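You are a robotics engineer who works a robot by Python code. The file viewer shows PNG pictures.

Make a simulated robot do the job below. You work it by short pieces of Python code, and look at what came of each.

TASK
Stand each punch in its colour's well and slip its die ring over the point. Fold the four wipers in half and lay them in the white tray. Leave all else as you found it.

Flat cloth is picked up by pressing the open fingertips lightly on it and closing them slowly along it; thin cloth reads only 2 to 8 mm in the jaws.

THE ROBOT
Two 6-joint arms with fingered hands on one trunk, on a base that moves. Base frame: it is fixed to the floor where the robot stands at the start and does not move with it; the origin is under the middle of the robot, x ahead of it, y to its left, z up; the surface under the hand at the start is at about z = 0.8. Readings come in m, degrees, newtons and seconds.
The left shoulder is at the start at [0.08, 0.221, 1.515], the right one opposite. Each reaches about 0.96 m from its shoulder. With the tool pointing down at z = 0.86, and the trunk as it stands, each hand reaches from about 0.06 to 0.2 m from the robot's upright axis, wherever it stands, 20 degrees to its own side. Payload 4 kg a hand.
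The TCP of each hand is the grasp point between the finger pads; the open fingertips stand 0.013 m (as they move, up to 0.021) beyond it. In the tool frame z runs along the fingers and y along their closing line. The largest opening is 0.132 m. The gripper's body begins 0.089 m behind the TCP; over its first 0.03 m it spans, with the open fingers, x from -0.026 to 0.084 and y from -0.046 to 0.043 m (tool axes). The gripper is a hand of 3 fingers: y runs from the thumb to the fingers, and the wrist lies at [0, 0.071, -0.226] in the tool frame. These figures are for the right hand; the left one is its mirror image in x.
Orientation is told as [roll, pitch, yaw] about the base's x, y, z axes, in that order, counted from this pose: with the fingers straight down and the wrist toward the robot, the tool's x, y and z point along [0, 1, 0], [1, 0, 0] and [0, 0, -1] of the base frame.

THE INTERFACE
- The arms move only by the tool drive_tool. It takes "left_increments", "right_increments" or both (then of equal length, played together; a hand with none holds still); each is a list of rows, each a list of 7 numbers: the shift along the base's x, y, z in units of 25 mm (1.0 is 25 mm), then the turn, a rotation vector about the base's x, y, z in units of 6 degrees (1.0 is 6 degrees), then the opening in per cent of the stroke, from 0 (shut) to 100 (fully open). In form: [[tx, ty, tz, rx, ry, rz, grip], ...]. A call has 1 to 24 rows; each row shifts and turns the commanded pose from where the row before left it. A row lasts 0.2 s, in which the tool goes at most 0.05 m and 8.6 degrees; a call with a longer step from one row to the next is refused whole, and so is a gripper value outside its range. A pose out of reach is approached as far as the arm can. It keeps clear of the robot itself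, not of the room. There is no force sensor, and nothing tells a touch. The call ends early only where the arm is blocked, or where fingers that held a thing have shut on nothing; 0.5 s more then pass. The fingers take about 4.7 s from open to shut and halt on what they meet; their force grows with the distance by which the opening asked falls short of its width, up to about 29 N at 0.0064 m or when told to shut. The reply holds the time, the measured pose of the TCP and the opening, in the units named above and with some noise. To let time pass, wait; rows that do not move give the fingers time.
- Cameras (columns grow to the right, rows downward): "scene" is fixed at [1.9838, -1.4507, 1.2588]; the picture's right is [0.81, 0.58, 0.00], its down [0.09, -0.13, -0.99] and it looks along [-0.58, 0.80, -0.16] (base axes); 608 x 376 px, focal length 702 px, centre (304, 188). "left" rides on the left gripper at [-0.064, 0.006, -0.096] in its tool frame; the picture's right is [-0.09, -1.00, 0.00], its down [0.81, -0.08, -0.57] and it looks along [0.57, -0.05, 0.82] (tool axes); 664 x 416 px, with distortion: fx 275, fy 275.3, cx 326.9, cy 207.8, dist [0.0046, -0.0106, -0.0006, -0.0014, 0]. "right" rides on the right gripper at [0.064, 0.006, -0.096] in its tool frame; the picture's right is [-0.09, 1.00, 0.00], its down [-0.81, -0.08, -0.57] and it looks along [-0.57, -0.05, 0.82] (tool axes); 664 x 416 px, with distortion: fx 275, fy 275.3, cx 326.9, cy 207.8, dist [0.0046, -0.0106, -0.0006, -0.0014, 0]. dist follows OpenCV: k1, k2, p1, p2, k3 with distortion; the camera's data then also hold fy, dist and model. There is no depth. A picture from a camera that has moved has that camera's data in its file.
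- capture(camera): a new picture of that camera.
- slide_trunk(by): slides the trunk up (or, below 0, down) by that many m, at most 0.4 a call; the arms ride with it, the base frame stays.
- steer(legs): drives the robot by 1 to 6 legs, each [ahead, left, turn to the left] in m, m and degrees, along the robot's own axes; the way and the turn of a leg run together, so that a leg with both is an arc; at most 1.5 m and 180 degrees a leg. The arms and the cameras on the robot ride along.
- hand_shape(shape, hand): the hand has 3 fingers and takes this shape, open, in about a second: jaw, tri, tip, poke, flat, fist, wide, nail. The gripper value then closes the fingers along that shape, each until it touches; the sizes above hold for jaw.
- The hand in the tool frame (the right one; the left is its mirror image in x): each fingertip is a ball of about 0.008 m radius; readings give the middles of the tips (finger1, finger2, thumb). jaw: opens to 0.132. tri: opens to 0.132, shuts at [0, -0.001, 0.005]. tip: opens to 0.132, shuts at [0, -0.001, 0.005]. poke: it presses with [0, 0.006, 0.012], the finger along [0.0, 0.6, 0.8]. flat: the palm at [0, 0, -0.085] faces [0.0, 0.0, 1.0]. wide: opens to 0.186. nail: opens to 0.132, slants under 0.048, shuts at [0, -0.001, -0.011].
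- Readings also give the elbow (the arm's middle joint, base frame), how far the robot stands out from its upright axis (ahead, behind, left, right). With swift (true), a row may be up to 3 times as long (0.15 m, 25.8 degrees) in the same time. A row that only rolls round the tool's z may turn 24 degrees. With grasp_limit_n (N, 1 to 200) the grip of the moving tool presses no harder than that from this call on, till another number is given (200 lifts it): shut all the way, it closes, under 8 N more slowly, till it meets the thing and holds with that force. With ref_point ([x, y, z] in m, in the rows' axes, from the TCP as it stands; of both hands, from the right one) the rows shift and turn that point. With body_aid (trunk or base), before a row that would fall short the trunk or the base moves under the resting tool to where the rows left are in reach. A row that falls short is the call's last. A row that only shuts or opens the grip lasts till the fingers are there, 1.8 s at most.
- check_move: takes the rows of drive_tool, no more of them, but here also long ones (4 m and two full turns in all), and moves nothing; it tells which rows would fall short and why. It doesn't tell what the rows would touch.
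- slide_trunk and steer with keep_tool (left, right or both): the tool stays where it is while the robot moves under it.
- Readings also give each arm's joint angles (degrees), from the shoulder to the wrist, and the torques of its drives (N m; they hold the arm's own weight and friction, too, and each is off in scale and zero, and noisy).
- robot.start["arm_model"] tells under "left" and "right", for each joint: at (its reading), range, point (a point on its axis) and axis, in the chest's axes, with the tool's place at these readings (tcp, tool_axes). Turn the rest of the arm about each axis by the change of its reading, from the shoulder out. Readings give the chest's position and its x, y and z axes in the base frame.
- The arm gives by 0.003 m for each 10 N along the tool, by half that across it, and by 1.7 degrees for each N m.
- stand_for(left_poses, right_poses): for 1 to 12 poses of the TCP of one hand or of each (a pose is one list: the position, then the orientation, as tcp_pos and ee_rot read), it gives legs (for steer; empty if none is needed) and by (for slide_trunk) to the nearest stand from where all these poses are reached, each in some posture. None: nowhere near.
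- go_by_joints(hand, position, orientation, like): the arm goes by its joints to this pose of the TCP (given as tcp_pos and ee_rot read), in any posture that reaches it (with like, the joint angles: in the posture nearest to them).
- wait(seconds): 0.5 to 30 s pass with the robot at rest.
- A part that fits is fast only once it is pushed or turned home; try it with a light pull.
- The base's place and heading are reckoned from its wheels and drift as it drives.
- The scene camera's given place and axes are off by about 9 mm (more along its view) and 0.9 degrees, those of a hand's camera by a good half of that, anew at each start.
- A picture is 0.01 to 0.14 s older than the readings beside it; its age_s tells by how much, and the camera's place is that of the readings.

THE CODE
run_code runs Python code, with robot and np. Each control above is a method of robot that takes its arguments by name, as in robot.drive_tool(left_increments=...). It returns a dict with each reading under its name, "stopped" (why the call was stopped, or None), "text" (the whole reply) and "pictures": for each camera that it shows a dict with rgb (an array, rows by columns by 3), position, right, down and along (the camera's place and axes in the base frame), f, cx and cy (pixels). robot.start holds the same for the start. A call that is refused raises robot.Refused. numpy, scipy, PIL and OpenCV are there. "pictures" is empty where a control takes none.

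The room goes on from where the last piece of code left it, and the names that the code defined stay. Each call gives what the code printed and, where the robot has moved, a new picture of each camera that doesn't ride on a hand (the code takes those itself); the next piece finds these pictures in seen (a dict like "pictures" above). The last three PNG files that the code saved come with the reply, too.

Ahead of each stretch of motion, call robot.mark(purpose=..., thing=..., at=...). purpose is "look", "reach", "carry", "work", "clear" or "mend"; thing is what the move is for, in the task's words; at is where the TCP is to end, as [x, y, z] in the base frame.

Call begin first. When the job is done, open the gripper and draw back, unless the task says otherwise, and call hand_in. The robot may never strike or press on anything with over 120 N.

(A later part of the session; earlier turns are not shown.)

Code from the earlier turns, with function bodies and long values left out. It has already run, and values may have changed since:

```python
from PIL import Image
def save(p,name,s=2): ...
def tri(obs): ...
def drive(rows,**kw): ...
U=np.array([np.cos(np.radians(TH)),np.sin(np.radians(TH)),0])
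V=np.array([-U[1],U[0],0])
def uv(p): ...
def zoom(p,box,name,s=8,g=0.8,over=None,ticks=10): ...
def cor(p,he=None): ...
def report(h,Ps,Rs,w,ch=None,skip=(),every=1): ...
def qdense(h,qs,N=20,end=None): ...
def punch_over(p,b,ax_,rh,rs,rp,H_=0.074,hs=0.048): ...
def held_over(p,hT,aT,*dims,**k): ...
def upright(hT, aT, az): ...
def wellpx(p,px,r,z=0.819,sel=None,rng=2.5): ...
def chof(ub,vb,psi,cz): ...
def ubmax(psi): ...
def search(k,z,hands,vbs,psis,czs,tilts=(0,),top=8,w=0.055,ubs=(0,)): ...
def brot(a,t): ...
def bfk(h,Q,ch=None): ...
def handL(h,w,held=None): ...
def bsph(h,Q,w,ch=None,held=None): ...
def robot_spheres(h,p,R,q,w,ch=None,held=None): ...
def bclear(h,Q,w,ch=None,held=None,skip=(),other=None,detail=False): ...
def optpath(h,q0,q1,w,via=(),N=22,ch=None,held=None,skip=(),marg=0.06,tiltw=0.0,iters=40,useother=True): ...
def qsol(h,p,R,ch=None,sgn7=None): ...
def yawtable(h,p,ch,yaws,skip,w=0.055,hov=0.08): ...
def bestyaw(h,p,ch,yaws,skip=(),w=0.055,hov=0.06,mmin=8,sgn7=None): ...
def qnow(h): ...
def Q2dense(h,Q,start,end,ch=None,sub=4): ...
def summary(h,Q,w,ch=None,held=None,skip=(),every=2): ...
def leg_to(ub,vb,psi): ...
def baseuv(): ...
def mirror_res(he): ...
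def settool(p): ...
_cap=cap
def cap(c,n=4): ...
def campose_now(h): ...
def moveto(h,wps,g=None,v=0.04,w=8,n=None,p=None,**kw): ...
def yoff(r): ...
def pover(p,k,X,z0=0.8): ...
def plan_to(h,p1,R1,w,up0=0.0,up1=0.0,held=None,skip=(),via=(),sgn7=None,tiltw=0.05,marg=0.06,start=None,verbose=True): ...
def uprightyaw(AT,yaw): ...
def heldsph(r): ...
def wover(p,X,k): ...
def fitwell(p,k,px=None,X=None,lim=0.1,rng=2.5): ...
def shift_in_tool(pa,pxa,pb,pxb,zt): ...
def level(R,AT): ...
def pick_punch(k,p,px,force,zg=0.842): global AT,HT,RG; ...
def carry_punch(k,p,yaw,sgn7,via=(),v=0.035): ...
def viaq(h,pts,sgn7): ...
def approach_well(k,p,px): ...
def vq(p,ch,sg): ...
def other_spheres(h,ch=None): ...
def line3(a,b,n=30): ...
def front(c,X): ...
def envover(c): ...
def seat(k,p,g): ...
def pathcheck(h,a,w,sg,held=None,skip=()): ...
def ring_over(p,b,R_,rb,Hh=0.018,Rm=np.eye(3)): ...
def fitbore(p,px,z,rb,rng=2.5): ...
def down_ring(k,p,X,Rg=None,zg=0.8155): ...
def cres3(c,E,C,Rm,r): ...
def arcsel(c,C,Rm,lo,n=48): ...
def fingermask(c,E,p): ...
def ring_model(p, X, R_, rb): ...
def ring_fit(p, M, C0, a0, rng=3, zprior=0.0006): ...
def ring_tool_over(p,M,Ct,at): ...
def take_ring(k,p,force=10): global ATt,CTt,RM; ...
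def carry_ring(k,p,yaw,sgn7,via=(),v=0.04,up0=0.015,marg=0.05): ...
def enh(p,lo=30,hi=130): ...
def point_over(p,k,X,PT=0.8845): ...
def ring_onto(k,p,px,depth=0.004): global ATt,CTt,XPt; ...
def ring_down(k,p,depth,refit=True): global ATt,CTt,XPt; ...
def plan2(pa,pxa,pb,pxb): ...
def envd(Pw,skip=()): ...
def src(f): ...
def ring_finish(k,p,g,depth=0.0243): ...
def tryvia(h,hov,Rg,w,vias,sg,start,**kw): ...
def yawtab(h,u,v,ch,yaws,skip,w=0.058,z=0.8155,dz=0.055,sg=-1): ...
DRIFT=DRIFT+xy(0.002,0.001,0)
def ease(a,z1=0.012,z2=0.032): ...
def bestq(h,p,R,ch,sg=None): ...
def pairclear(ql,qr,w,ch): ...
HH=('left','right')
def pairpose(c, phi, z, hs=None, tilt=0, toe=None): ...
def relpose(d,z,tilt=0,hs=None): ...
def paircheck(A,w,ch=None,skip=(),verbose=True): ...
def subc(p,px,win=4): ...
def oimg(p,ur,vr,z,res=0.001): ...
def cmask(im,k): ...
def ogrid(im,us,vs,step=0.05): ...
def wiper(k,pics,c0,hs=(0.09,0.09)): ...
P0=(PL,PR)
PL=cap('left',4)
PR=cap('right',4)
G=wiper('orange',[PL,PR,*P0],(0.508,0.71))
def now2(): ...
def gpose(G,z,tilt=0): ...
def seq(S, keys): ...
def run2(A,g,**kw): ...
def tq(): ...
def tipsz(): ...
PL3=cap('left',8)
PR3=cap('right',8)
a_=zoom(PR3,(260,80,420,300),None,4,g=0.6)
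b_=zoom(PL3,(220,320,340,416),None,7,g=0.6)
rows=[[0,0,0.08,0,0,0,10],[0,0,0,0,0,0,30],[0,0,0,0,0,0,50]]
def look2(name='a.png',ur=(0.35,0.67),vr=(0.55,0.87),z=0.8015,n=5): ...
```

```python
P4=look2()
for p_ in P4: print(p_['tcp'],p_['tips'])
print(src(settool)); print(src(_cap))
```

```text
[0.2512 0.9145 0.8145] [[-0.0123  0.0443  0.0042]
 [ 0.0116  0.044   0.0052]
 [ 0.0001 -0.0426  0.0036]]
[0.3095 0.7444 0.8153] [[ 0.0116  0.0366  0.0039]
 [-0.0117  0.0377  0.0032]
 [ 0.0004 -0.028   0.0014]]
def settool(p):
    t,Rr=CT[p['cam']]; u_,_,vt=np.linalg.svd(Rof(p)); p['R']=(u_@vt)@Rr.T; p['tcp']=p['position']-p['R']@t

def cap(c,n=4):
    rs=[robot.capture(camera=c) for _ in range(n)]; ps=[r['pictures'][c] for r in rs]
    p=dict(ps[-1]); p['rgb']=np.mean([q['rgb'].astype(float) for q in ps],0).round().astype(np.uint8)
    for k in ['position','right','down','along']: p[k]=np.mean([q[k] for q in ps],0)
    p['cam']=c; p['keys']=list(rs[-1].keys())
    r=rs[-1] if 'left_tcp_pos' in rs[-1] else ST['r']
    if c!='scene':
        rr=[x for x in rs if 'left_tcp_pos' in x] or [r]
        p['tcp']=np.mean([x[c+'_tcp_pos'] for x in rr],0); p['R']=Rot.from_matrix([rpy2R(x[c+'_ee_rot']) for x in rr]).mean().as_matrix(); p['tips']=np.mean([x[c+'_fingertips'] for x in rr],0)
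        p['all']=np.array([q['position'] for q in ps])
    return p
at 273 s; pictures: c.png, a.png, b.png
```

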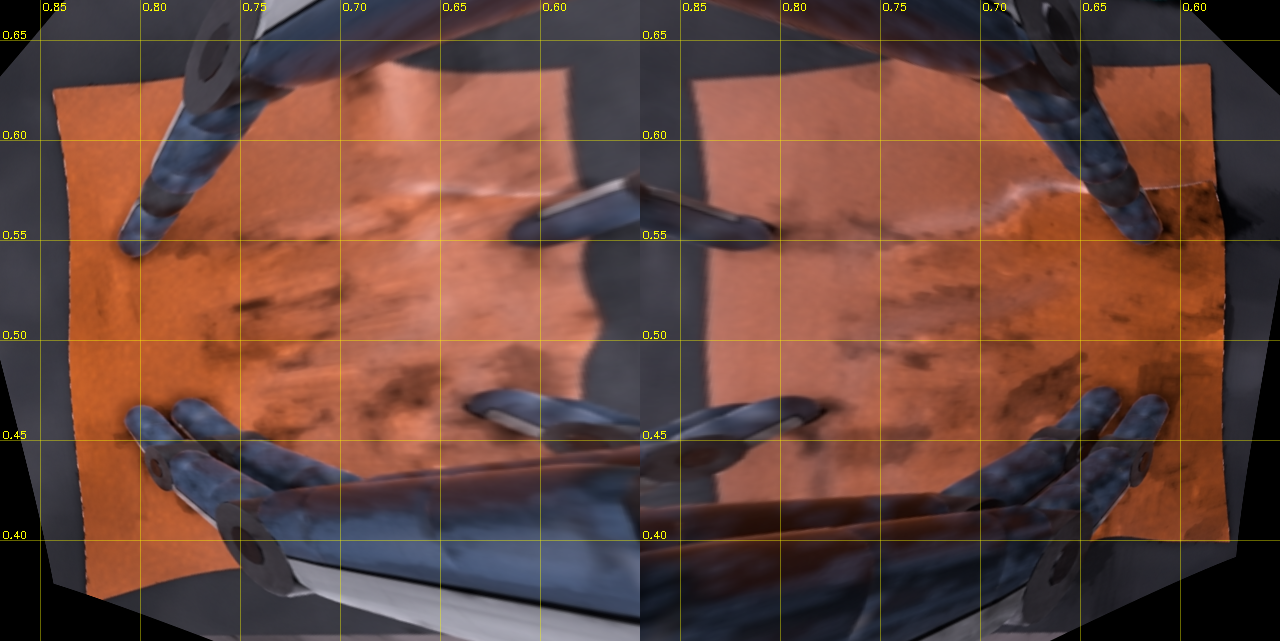

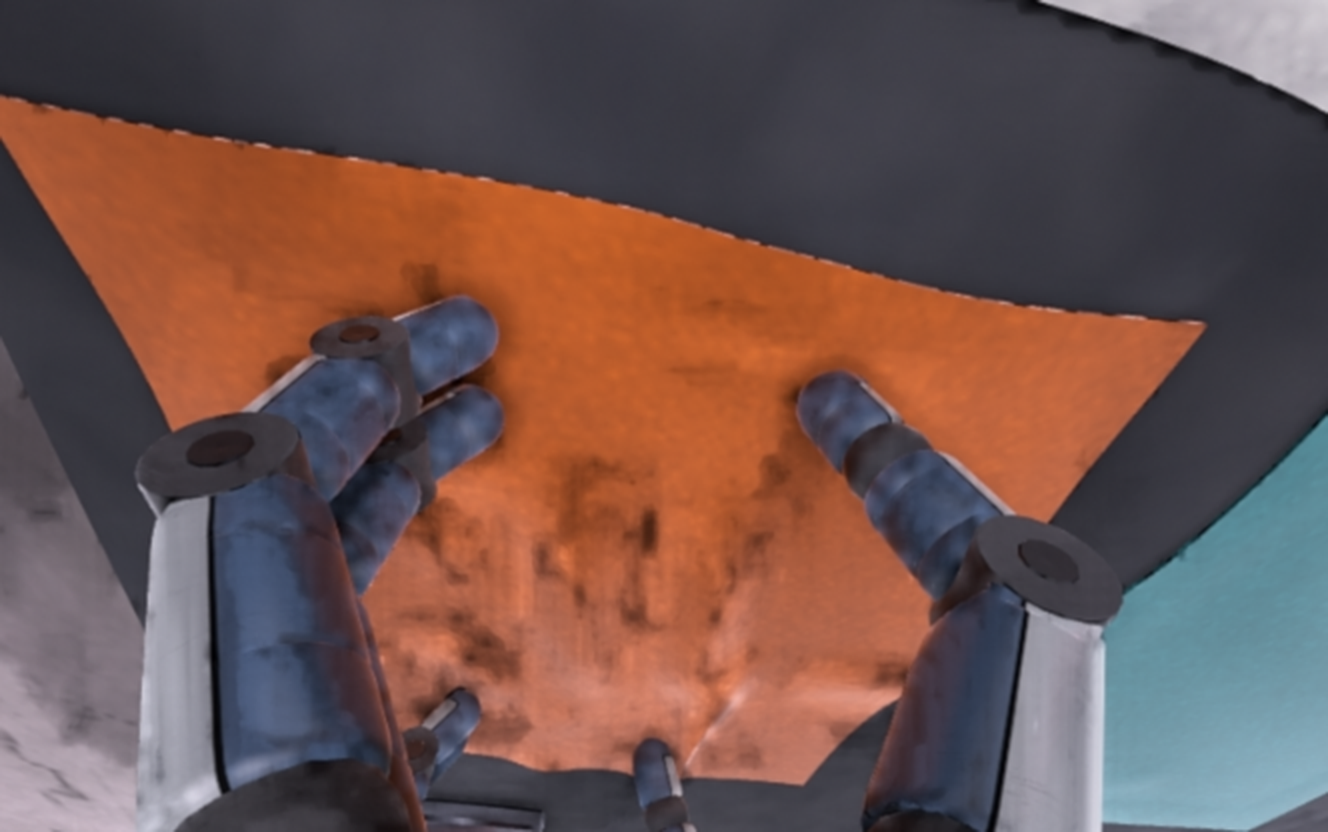

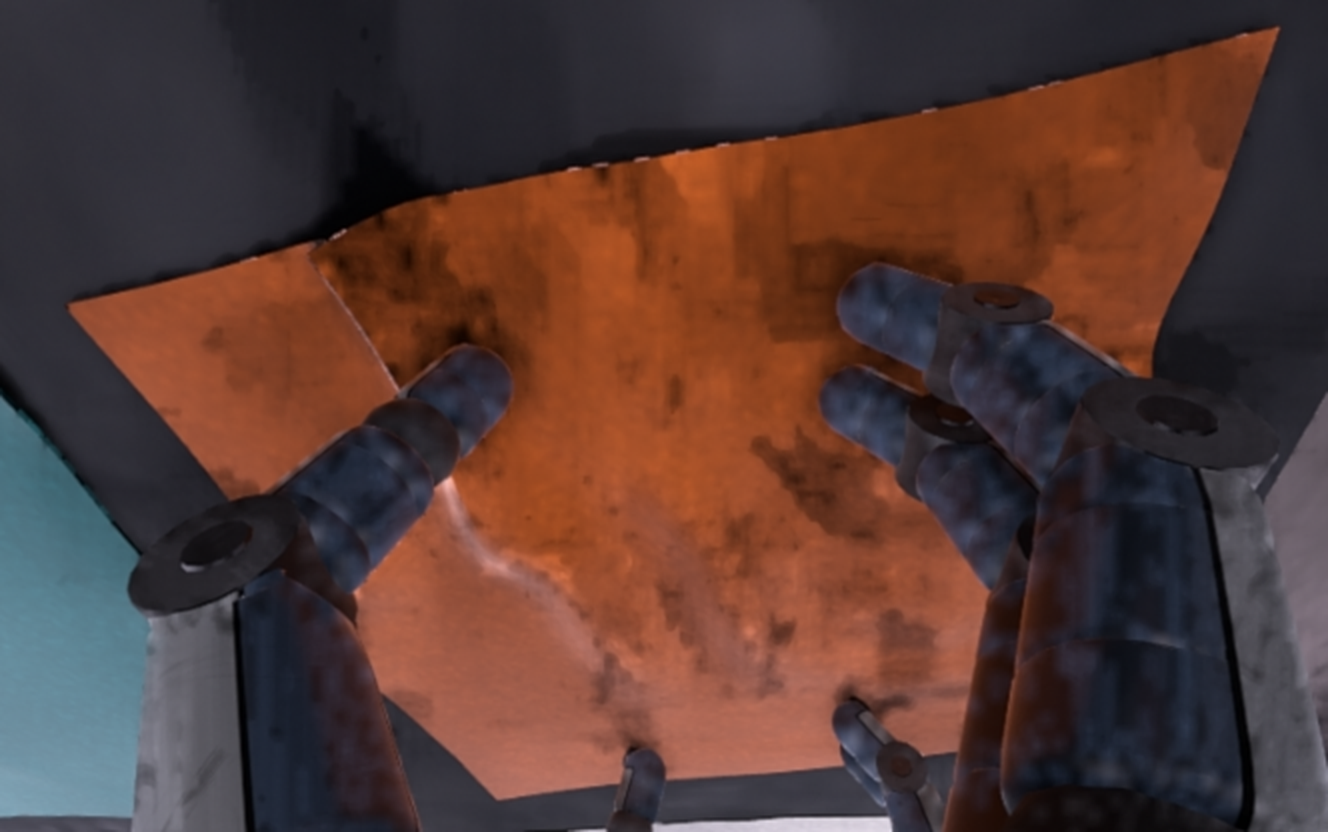

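```python
d_=-U*0.019/0.025/4
rr=[[d_[0],d_[1],0,0,0,0,50]]*4
drive({'right':list(rr)})
drive({'left':[[0,0,0,0,0,0,38]]},grasp_limit_n=5); tipsz()
import time; time.sleep(0.5)
P5=look2()
for p_ in P5: print(p_['tcp'])
```

```text
left tcp z 0.8146 w 0.0465 tips [[-0.0118, 0.0366, 0.0051], [0.0112, 0.0275, 0.0047], [0.0003, -0.028, 0.0027]] z [0.8096 0.8101 0.8118] tq [0.31, 9.03, -0.23, 7.7, -0.51, 0.65, 0.04]
right tcp z 0.8151 w 0.0662 tips [[0.0122, 0.0413, 0.0058], [-0.0124, 0.0431, 0.0052], [0.0002, -0.0419, 0.0039]] z [0.8094 0.8098 0.8112] tq [-0.69, 5.56, -0.42, 6.51, -0.23, -0.07, 0.17]
[0.2497 0.9139 0.8142]
[0.2909 0.7388 0.8154]
at 276 s; pictures: scene, c.png, a.png, b.png
```

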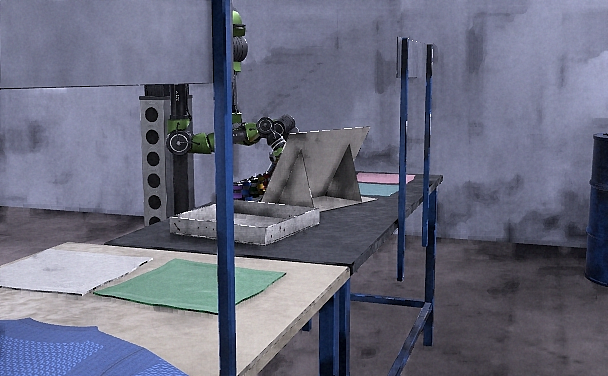

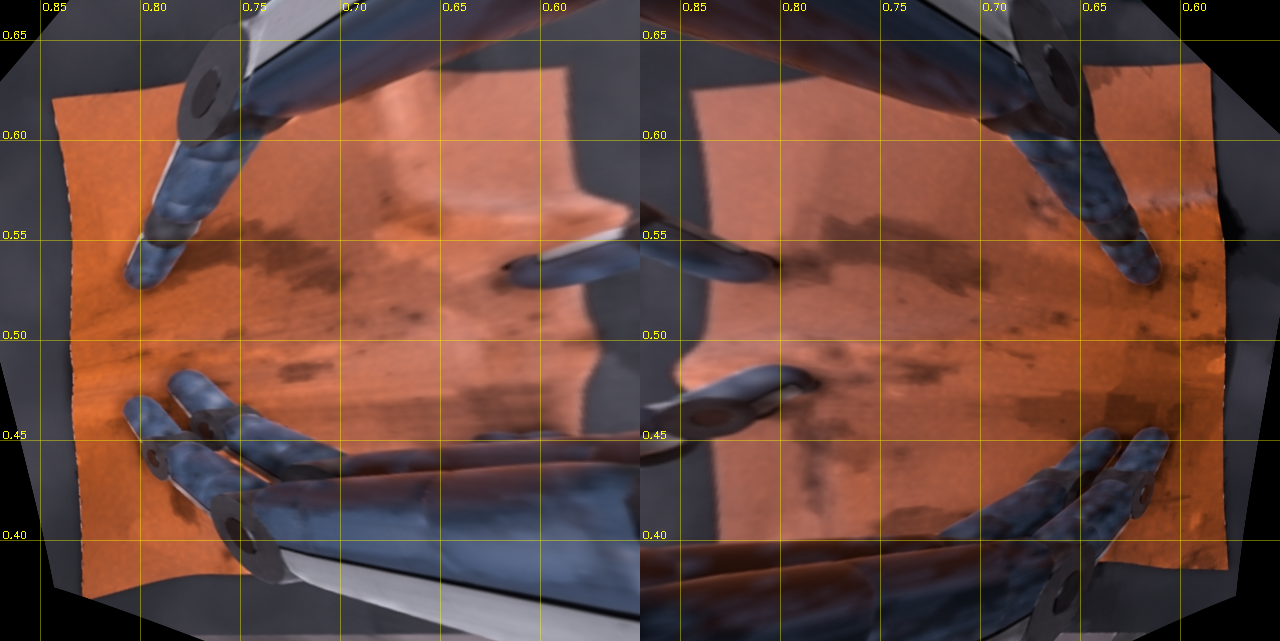

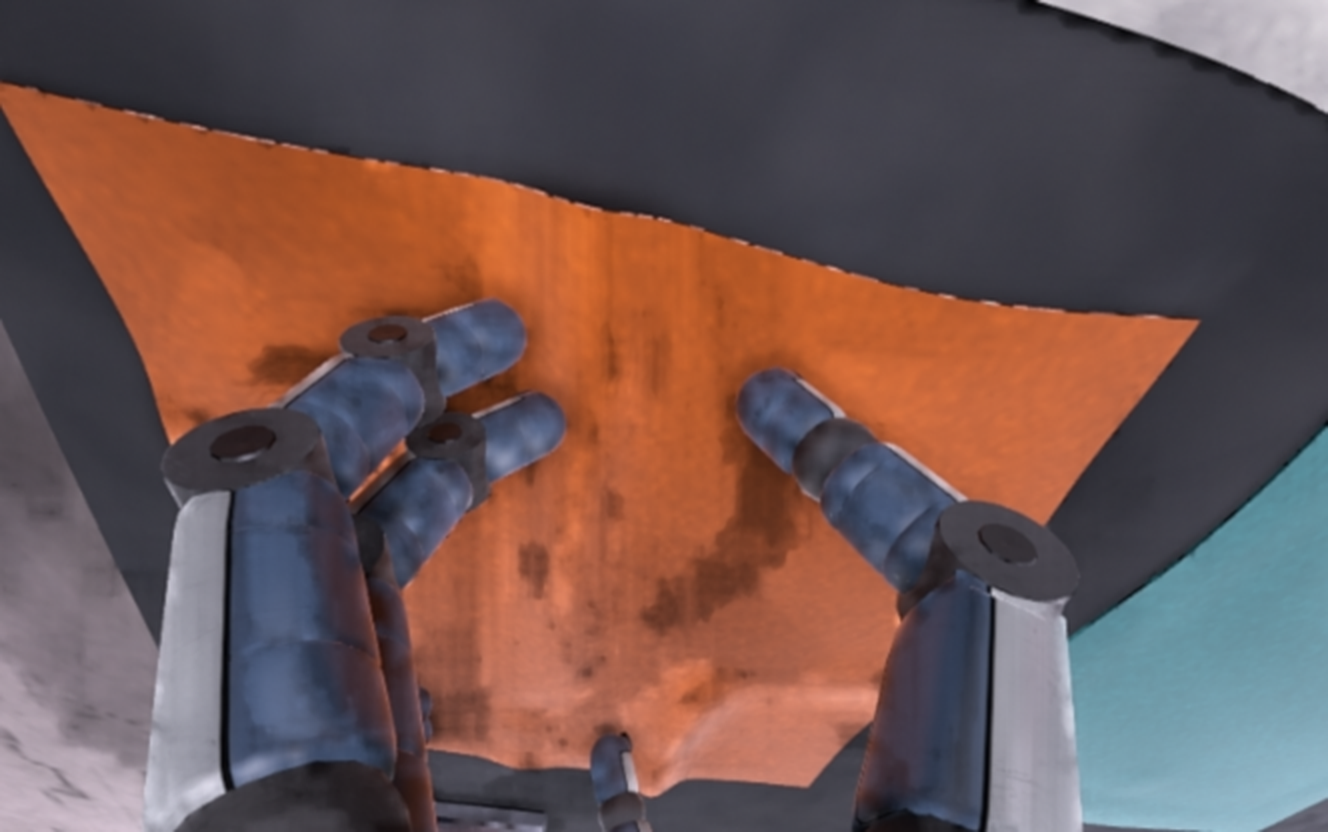

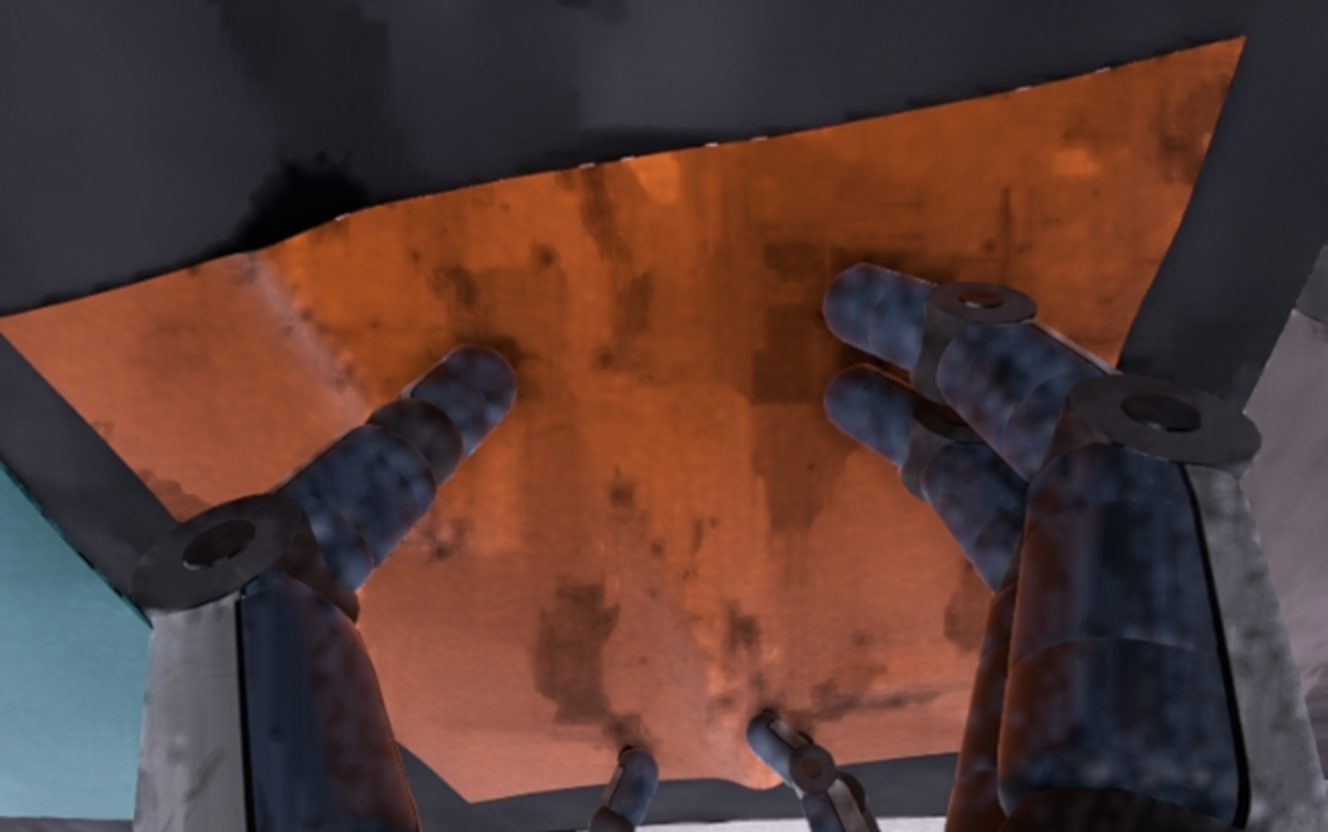

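```python
for k,v in list(globals().items()):
    if isinstance(v,dict) and 'tips' in v and 'tcp' in v:
        z=(v['tcp']+np.array(v['tips'])@v['R'].T)[:,2]
        if z.min()<0.8115: print(k,v['tcp'].round(4),z.round(4))
P6=[cap(h,10) for h in HH]
a_=zoom(P6[0],(180,60,460,260),None,4,g=0.7); b_=zoom(P6[1],(290,330,450,416),None,7,g=0.7)
Image.fromarray(a_).save('a.png'); Image.fromarray(b_).save('b.png')
# stereo height of the corners
for nm,a,b in [('FL',(599,160),(234,401))]:
    a2=subc(P6[0],a,3); b2=subc(P6[1],b,3); X_,e=tri([(cor(P6[0]),*a2),(cor(P6[1]),*b2)]); print(nm,uv(X_-DRIFT),e)
```

```text
L6 [0.4003 0.1726 0.8184] [0.8097 0.8173 0.8143]
L7 [0.4006 0.1718 0.8173] [0.8106 0.8168 0.8157]
L9 [0.3994 0.1741 0.8168] [0.8083 0.8136 0.8127]
L10 [0.3999 0.1739 0.8151] [0.8101 0.8141 0.8145]
c10 [0.3999 0.1739 0.8151] [0.8101 0.8141 0.8145]
R32 [0.8427 0.591  0.8157] [0.8107 0.8103 0.8119]
R41 [0.8853 0.4849 0.8156] [0.8111 0.8109 0.8114]
R46 [1.0219 0.1265 0.8152] [0.8099 0.8102 0.811 ]
R52 [ 0.4703 -0.0636  0.8163] [0.8116 0.8105 0.8118]
R57 [ 0.6775 -0.1462  0.8157] [0.8109 0.8108 0.8123]
PL1 [0.2499 0.9147 0.8155] [0.8103 0.8099 0.8115]
PR1 [0.3083 0.7441 0.8158] [0.8107 0.8109 0.8118]
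PL2 [0.25   0.9146 0.8146] [0.8093 0.8091 0.8105]
PR2 [0.3086 0.7444 0.8149] [0.8099 0.8099 0.811 ]
PL3 [0.2495 0.9139 0.8125] [0.8102 0.8101 0.8136]
PR3 [0.3082 0.7451 0.8134] [0.81   0.8103 0.814 ]
p_ [0.2909 0.7388 0.8154] [0.8096 0.8101 0.8115]
FL [0.6235 0.8439 0.8005] [array([3. , 1.4]), array([ 1.1, -1.2])]
at 276 s; pictures: a.png, b.png
```

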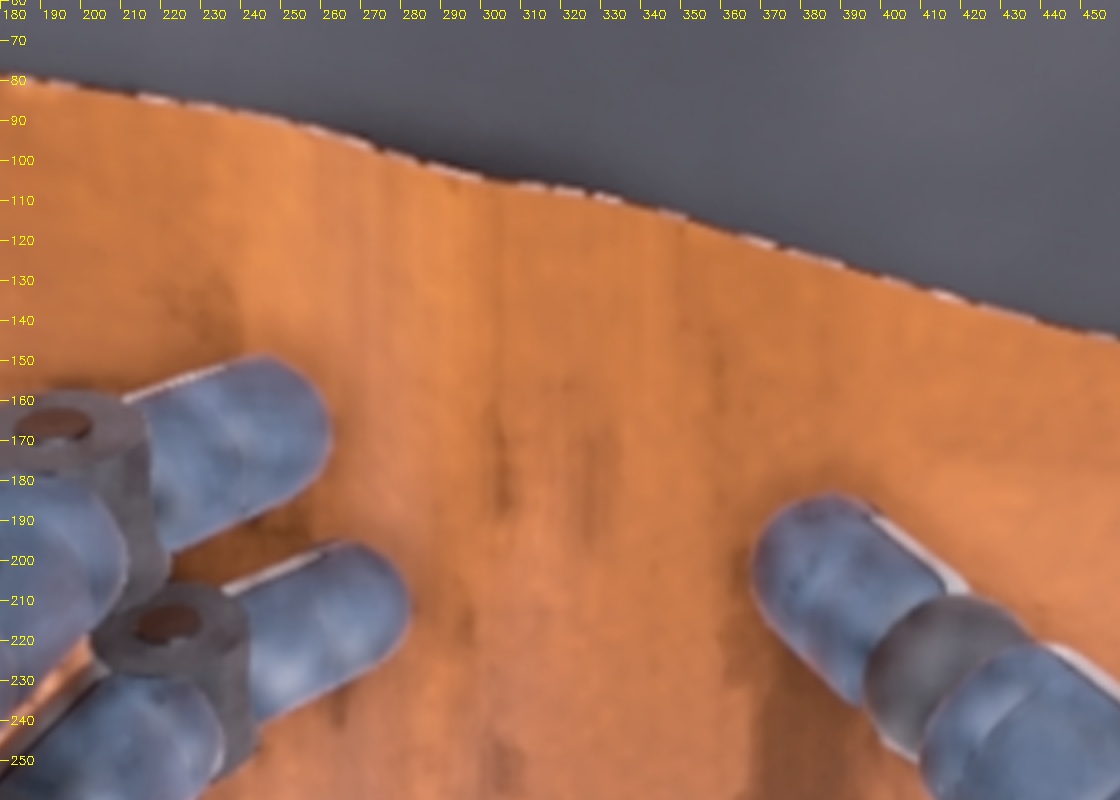

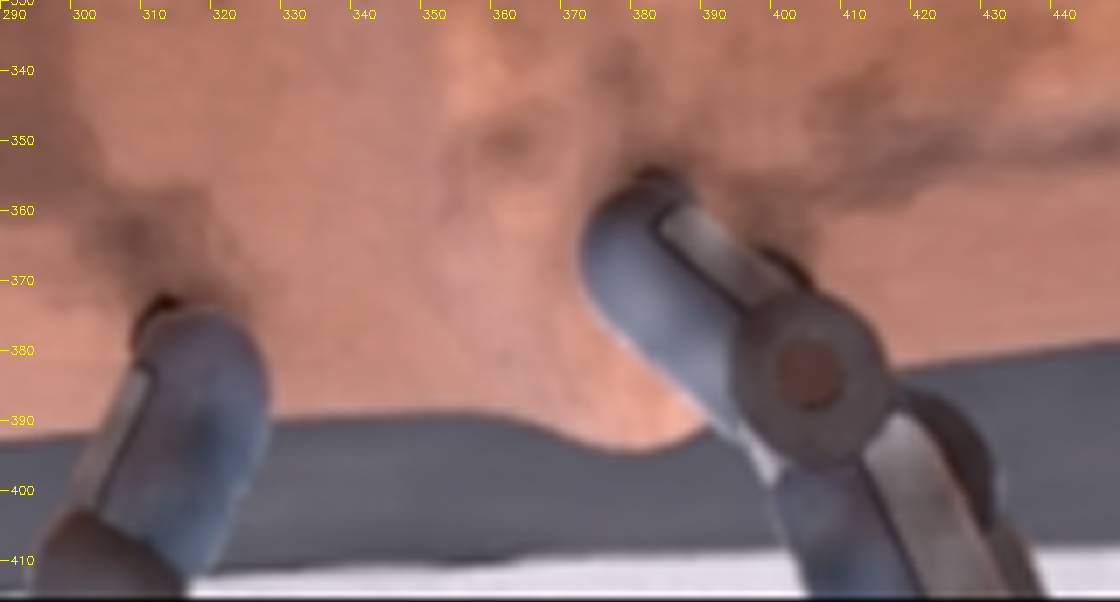

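```python
drive({'left':[[0,0,-0.06,0,0,0,38],[0,0,0,0,0,0,22]]},grasp_limit_n=7.5); tipsz()
time.sleep(0.5)
P5=look2()
for p_ in P5: print(p_['tcp'])
Image.fromarray(zoom(P5[1],(290,330,450,416),None,7,g=0.7)).save('b.png')
```

```text
left tcp z 0.8145 w 0.0357 tips [[-0.0112, 0.0324, 0.0049], [0.013, 0.0221, 0.0049], [-0.0001, -0.0222, 0.0032]] z [0.8098 0.8098 0.8111] tq [0.04, 7.64, -0.65, 7.36, -0.41, 0.53, 0.1]
right tcp z 0.8149 w 0.0662 tips [[0.0122, 0.0411, 0.0047], [-0.0124, 0.0412, 0.0043], [0.0002, -0.0419, 0.0039]] z [0.8104 0.8107 0.8109] tq [-0.69, 6.87, -0.64, 7.42, -0.73, 0.8, 0.21]
[0.2496 0.9138 0.8141]
[0.2901 0.7385 0.8151]
at 278 s; pictures: scene, c.png, a.png, b.png
```

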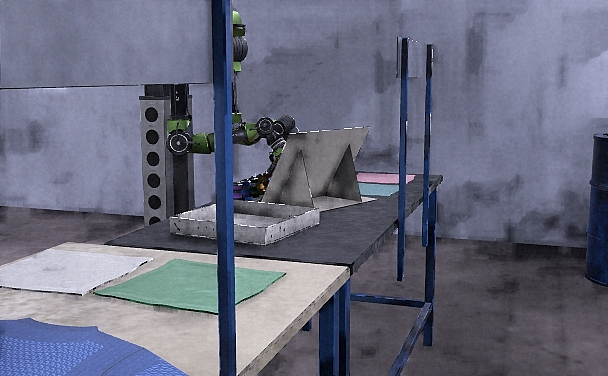

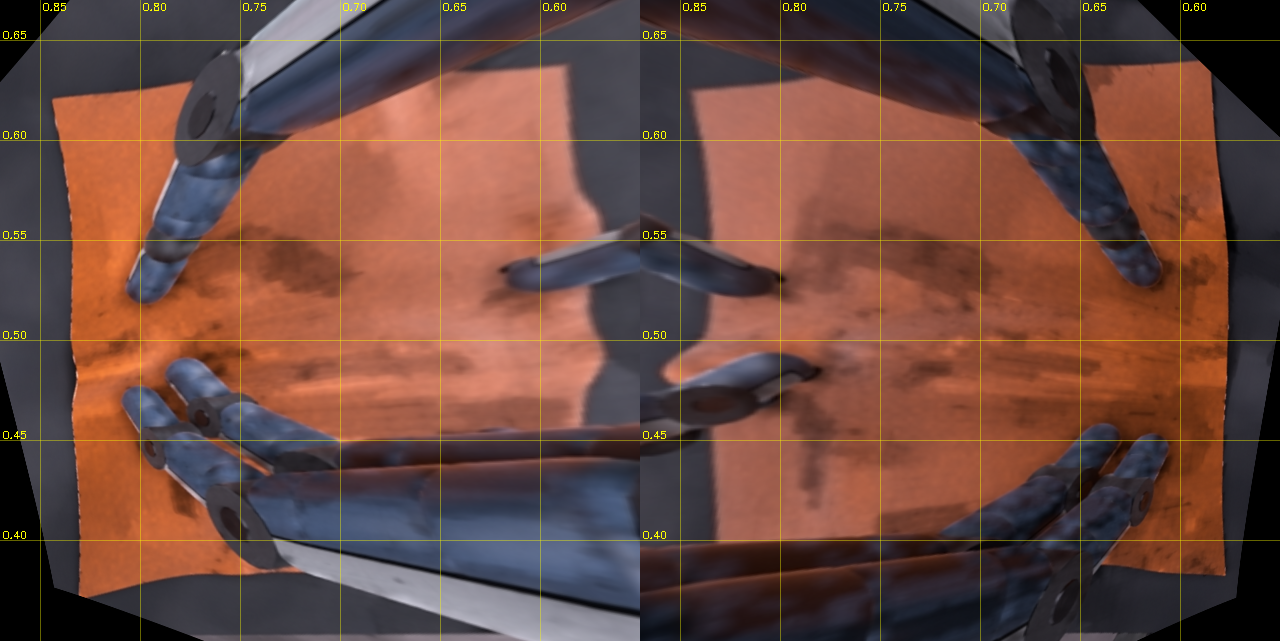

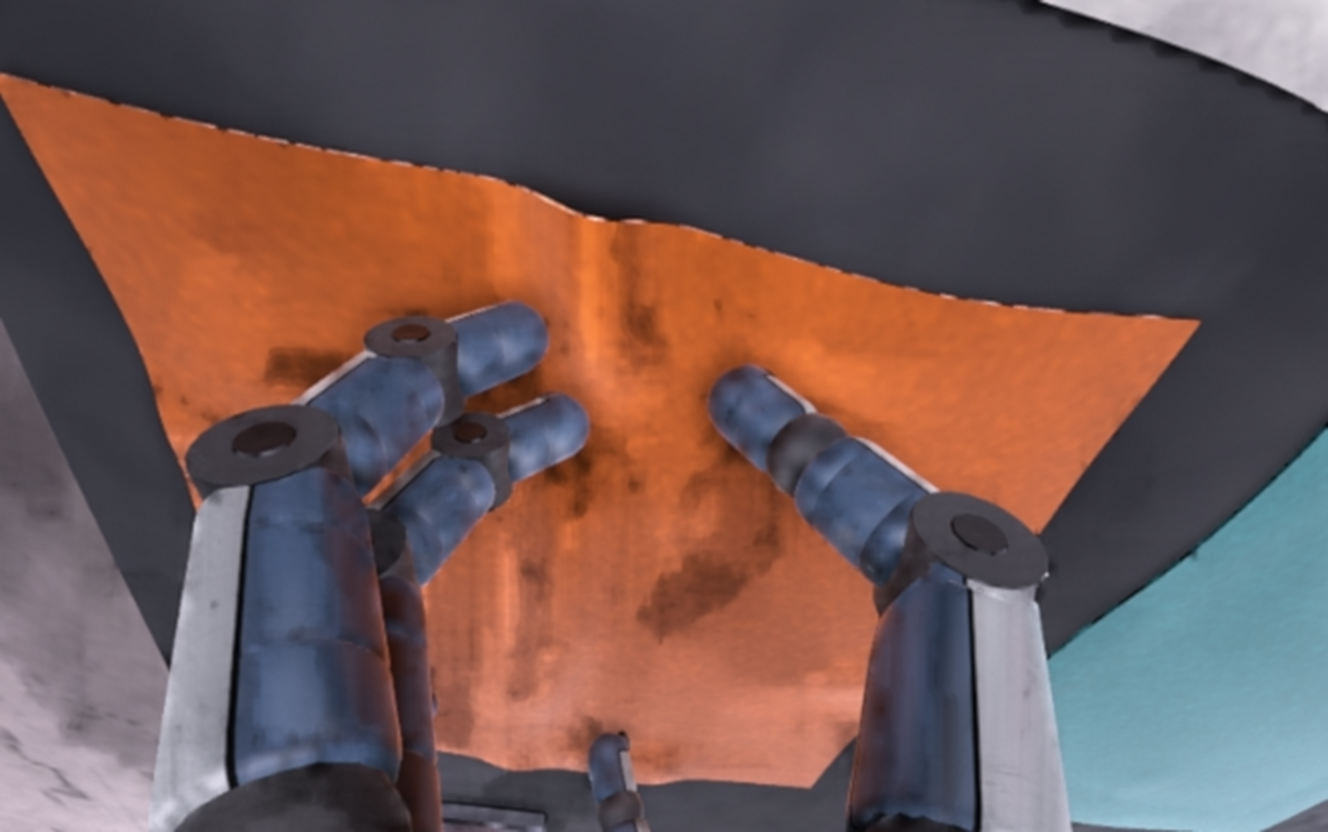

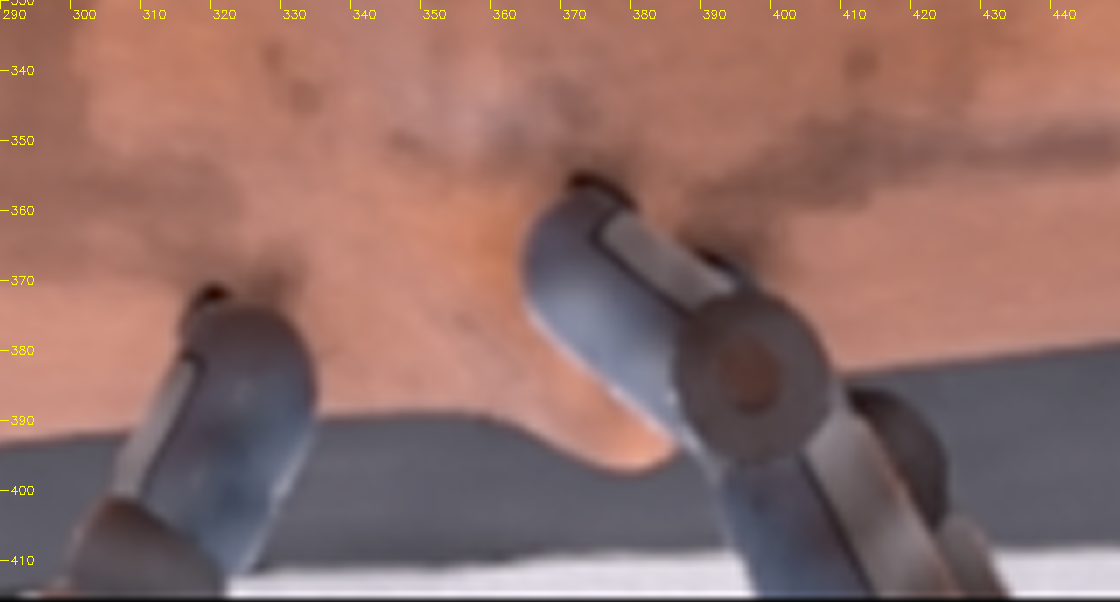

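```python
a_=zoom(P0[1],(300,335,470,416),None,8,g=0.6); b_=zoom(P0[0],(190,330,360,416),None,8,g=0.6)
Image.fromarray(np.vstack([a_,b_])).save('a.png')
a_=zoom(PR,(300,335,470,416),None,8,g=0.6); b_=zoom(PL,(190,330,360,416),None,8,g=0.6)
Image.fromarray(np.vstack([a_,b_])).save('b.png')
```

```text
at 278 s; pictures: a.png, b.png
```

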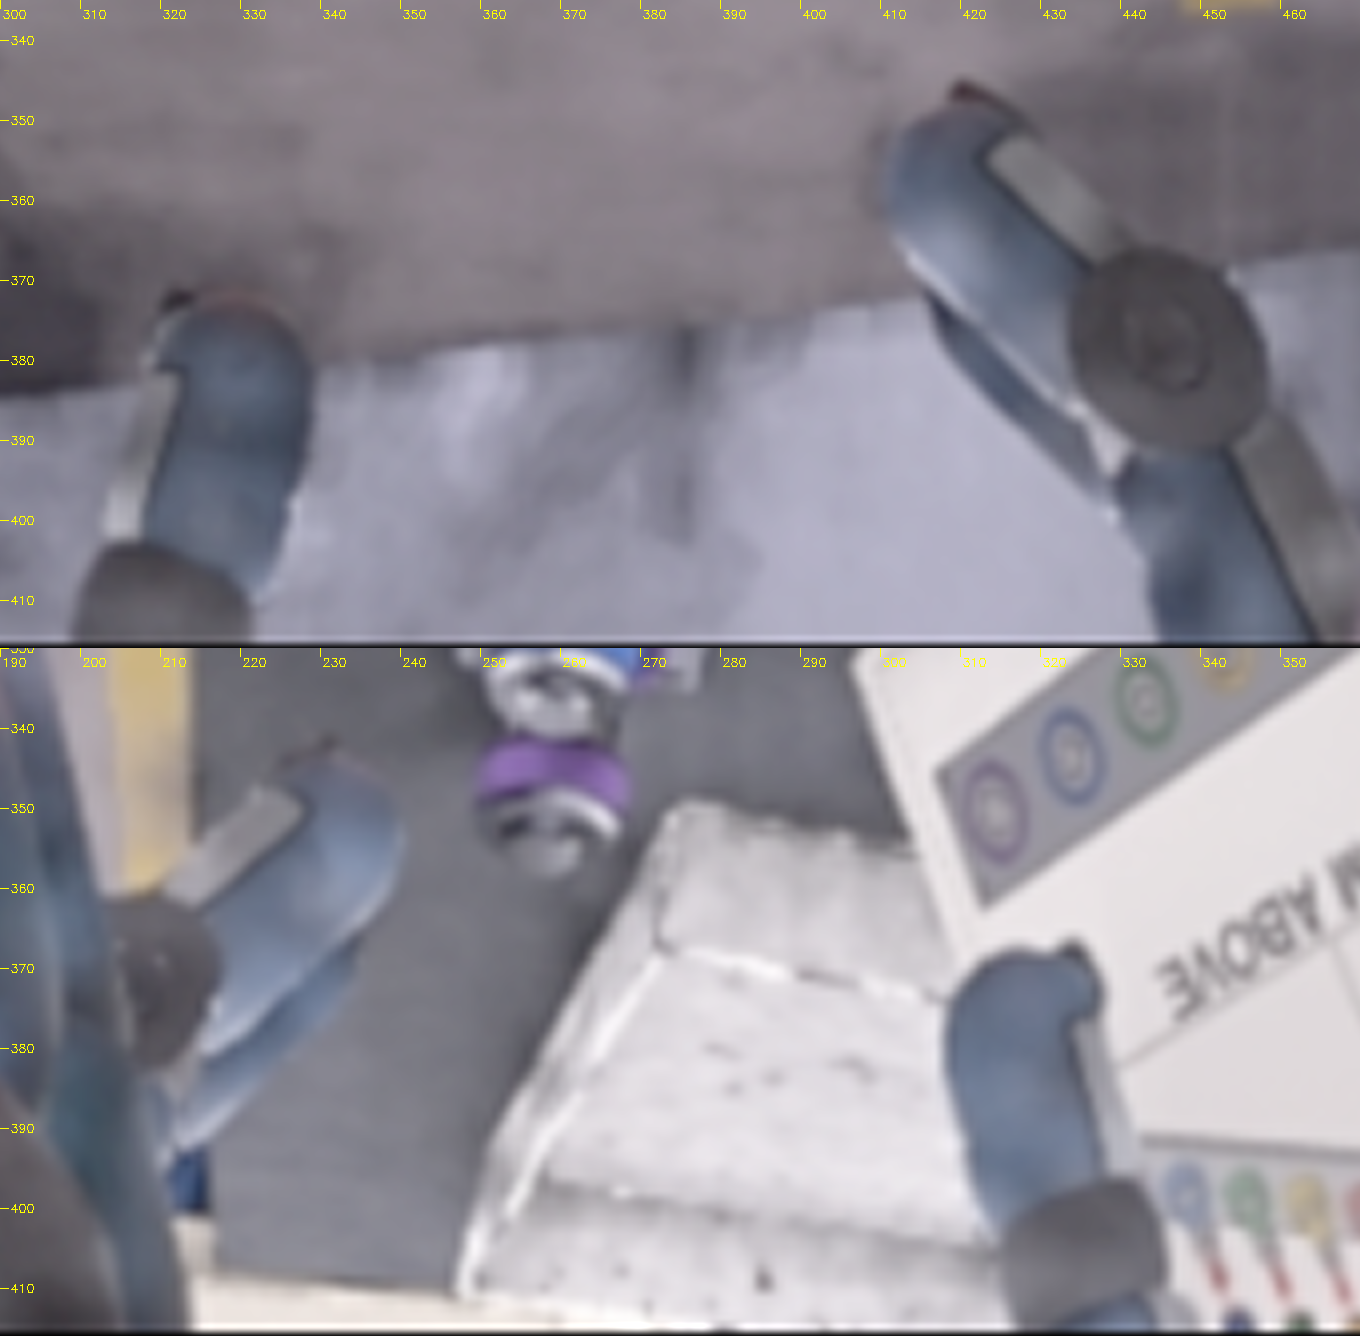

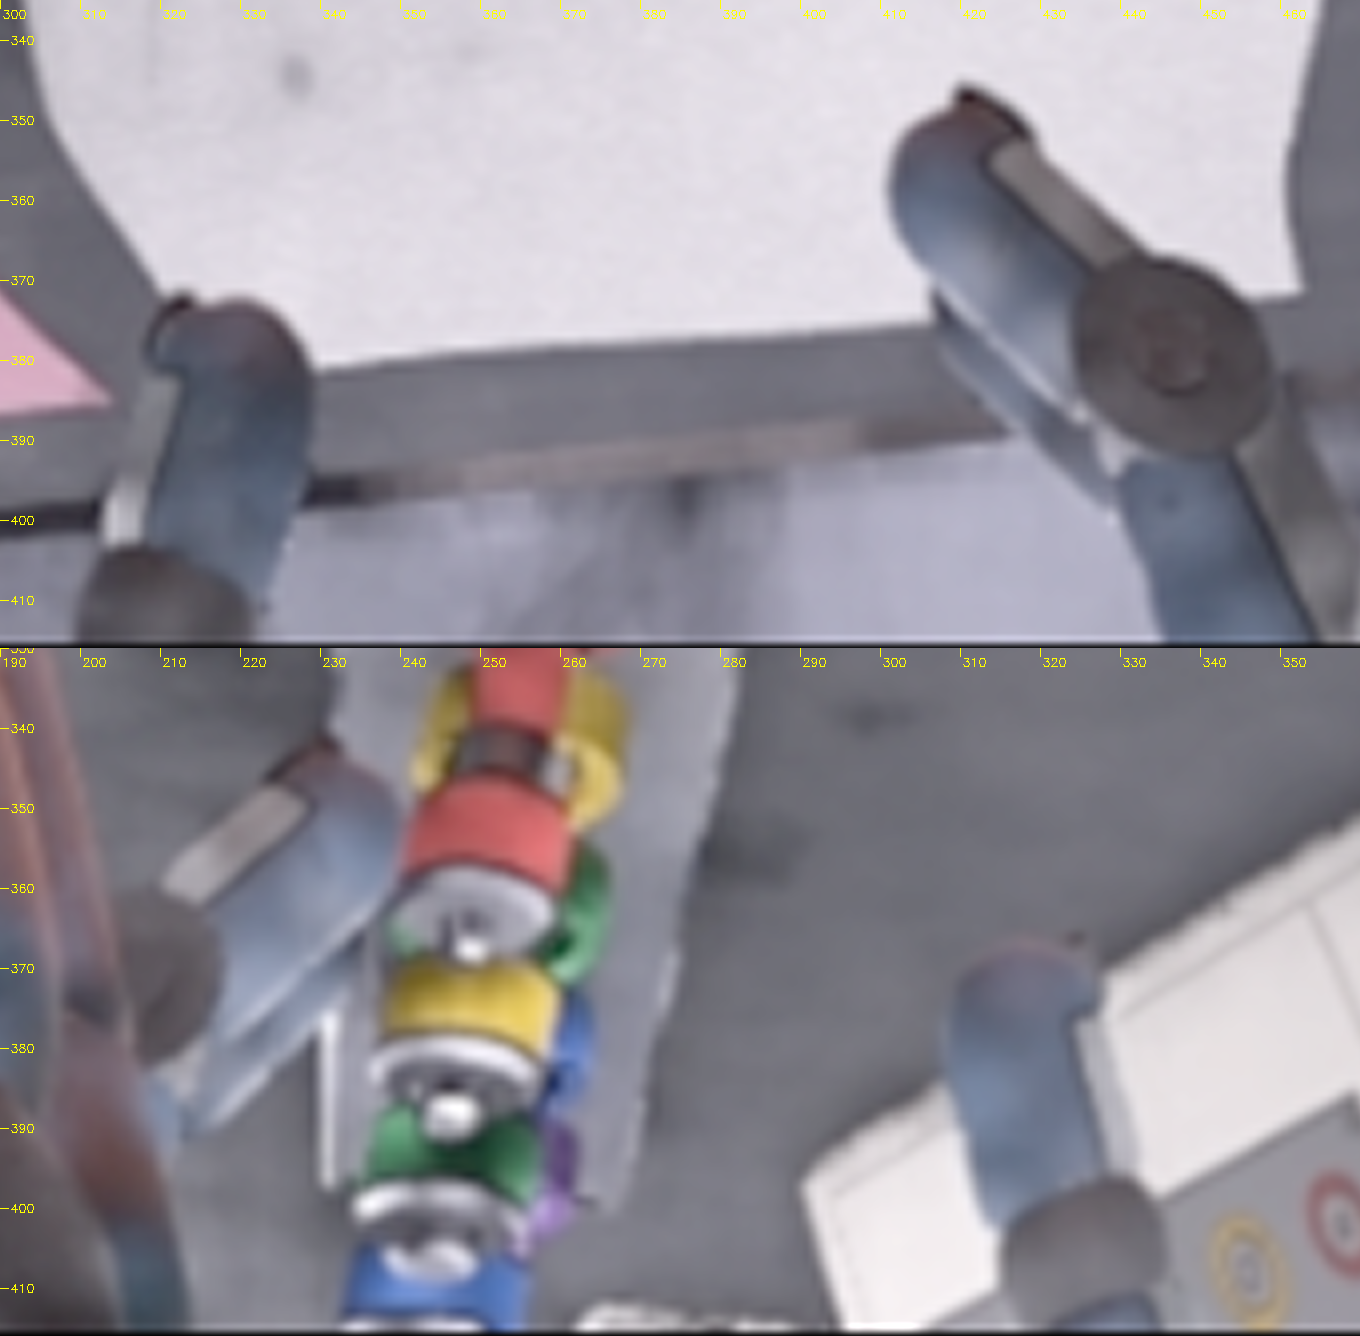

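```python
def rowT(du=0,dv=0,dz=0,tilt=0,g=0):
    d=(U*du+V*dv+[0,0,dz])/0.025; r=-V*tilt/6
    return [float(x) for x in np.r_[d,r,g]]
rl=[rowT(g=40),rowT(g=62),rowT(tilt=-0.5,g=62),rowT(g=62),rowT(g=62),rowT(g=62)]
rr=[rowT(dz=0.006,g=52),rowT(du=0.012,g=62),rowT(du=0.012,tilt=-0.5,g=62),rowT(g=62),rowT(dz=-0.004,g=62),rowT(dz=-0.0035,g=62)]
drive({'left':rl,'right':rr},grasp_limit_n=25); time.sleep(1.0); tipsz()
P5=look2()
for p_ in P5: print(uv(p_['tcp']-DRIFT),p_['R'][:,2])
Image.fromarray(np.vstack([zoom(P5[1],(260,325,480,416),None,6,g=0.7),zoom(P5[0],(170,325,390,416),None,6,g=0.7)])).save('b.png')
```

```text
left tcp z 0.8133 w 0.043 tips [[-0.0113, 0.0285, 0.0044], [0.0125, 0.0251, 0.0041], [-0.0008, -0.0268, 0.0013]] z [0.8091 0.8095 0.8118] tq [-0.44, 6.6, -0.43, 7.33, -0.02, -0.03, 0.1]
right tcp z 0.8144 w 0.0805 tips [[0.0122, 0.0488, 0.0052], [-0.0115, 0.05, 0.0046], [-0.0002, -0.0494, 0.0038]] z [0.8097 0.8101 0.8102] tq [-0.89, 6.8, -0.3, 6.56, -0.02, 0.46, 0.3]
[0.5047 0.7985 0.8132] [-0.0032 -0.0056 -1.    ]
[0.5163 0.6186 0.8147] [-0.0079 -0.0093 -0.9999]
at 280 s; pictures: scene, c.png, a.png, b.png
```

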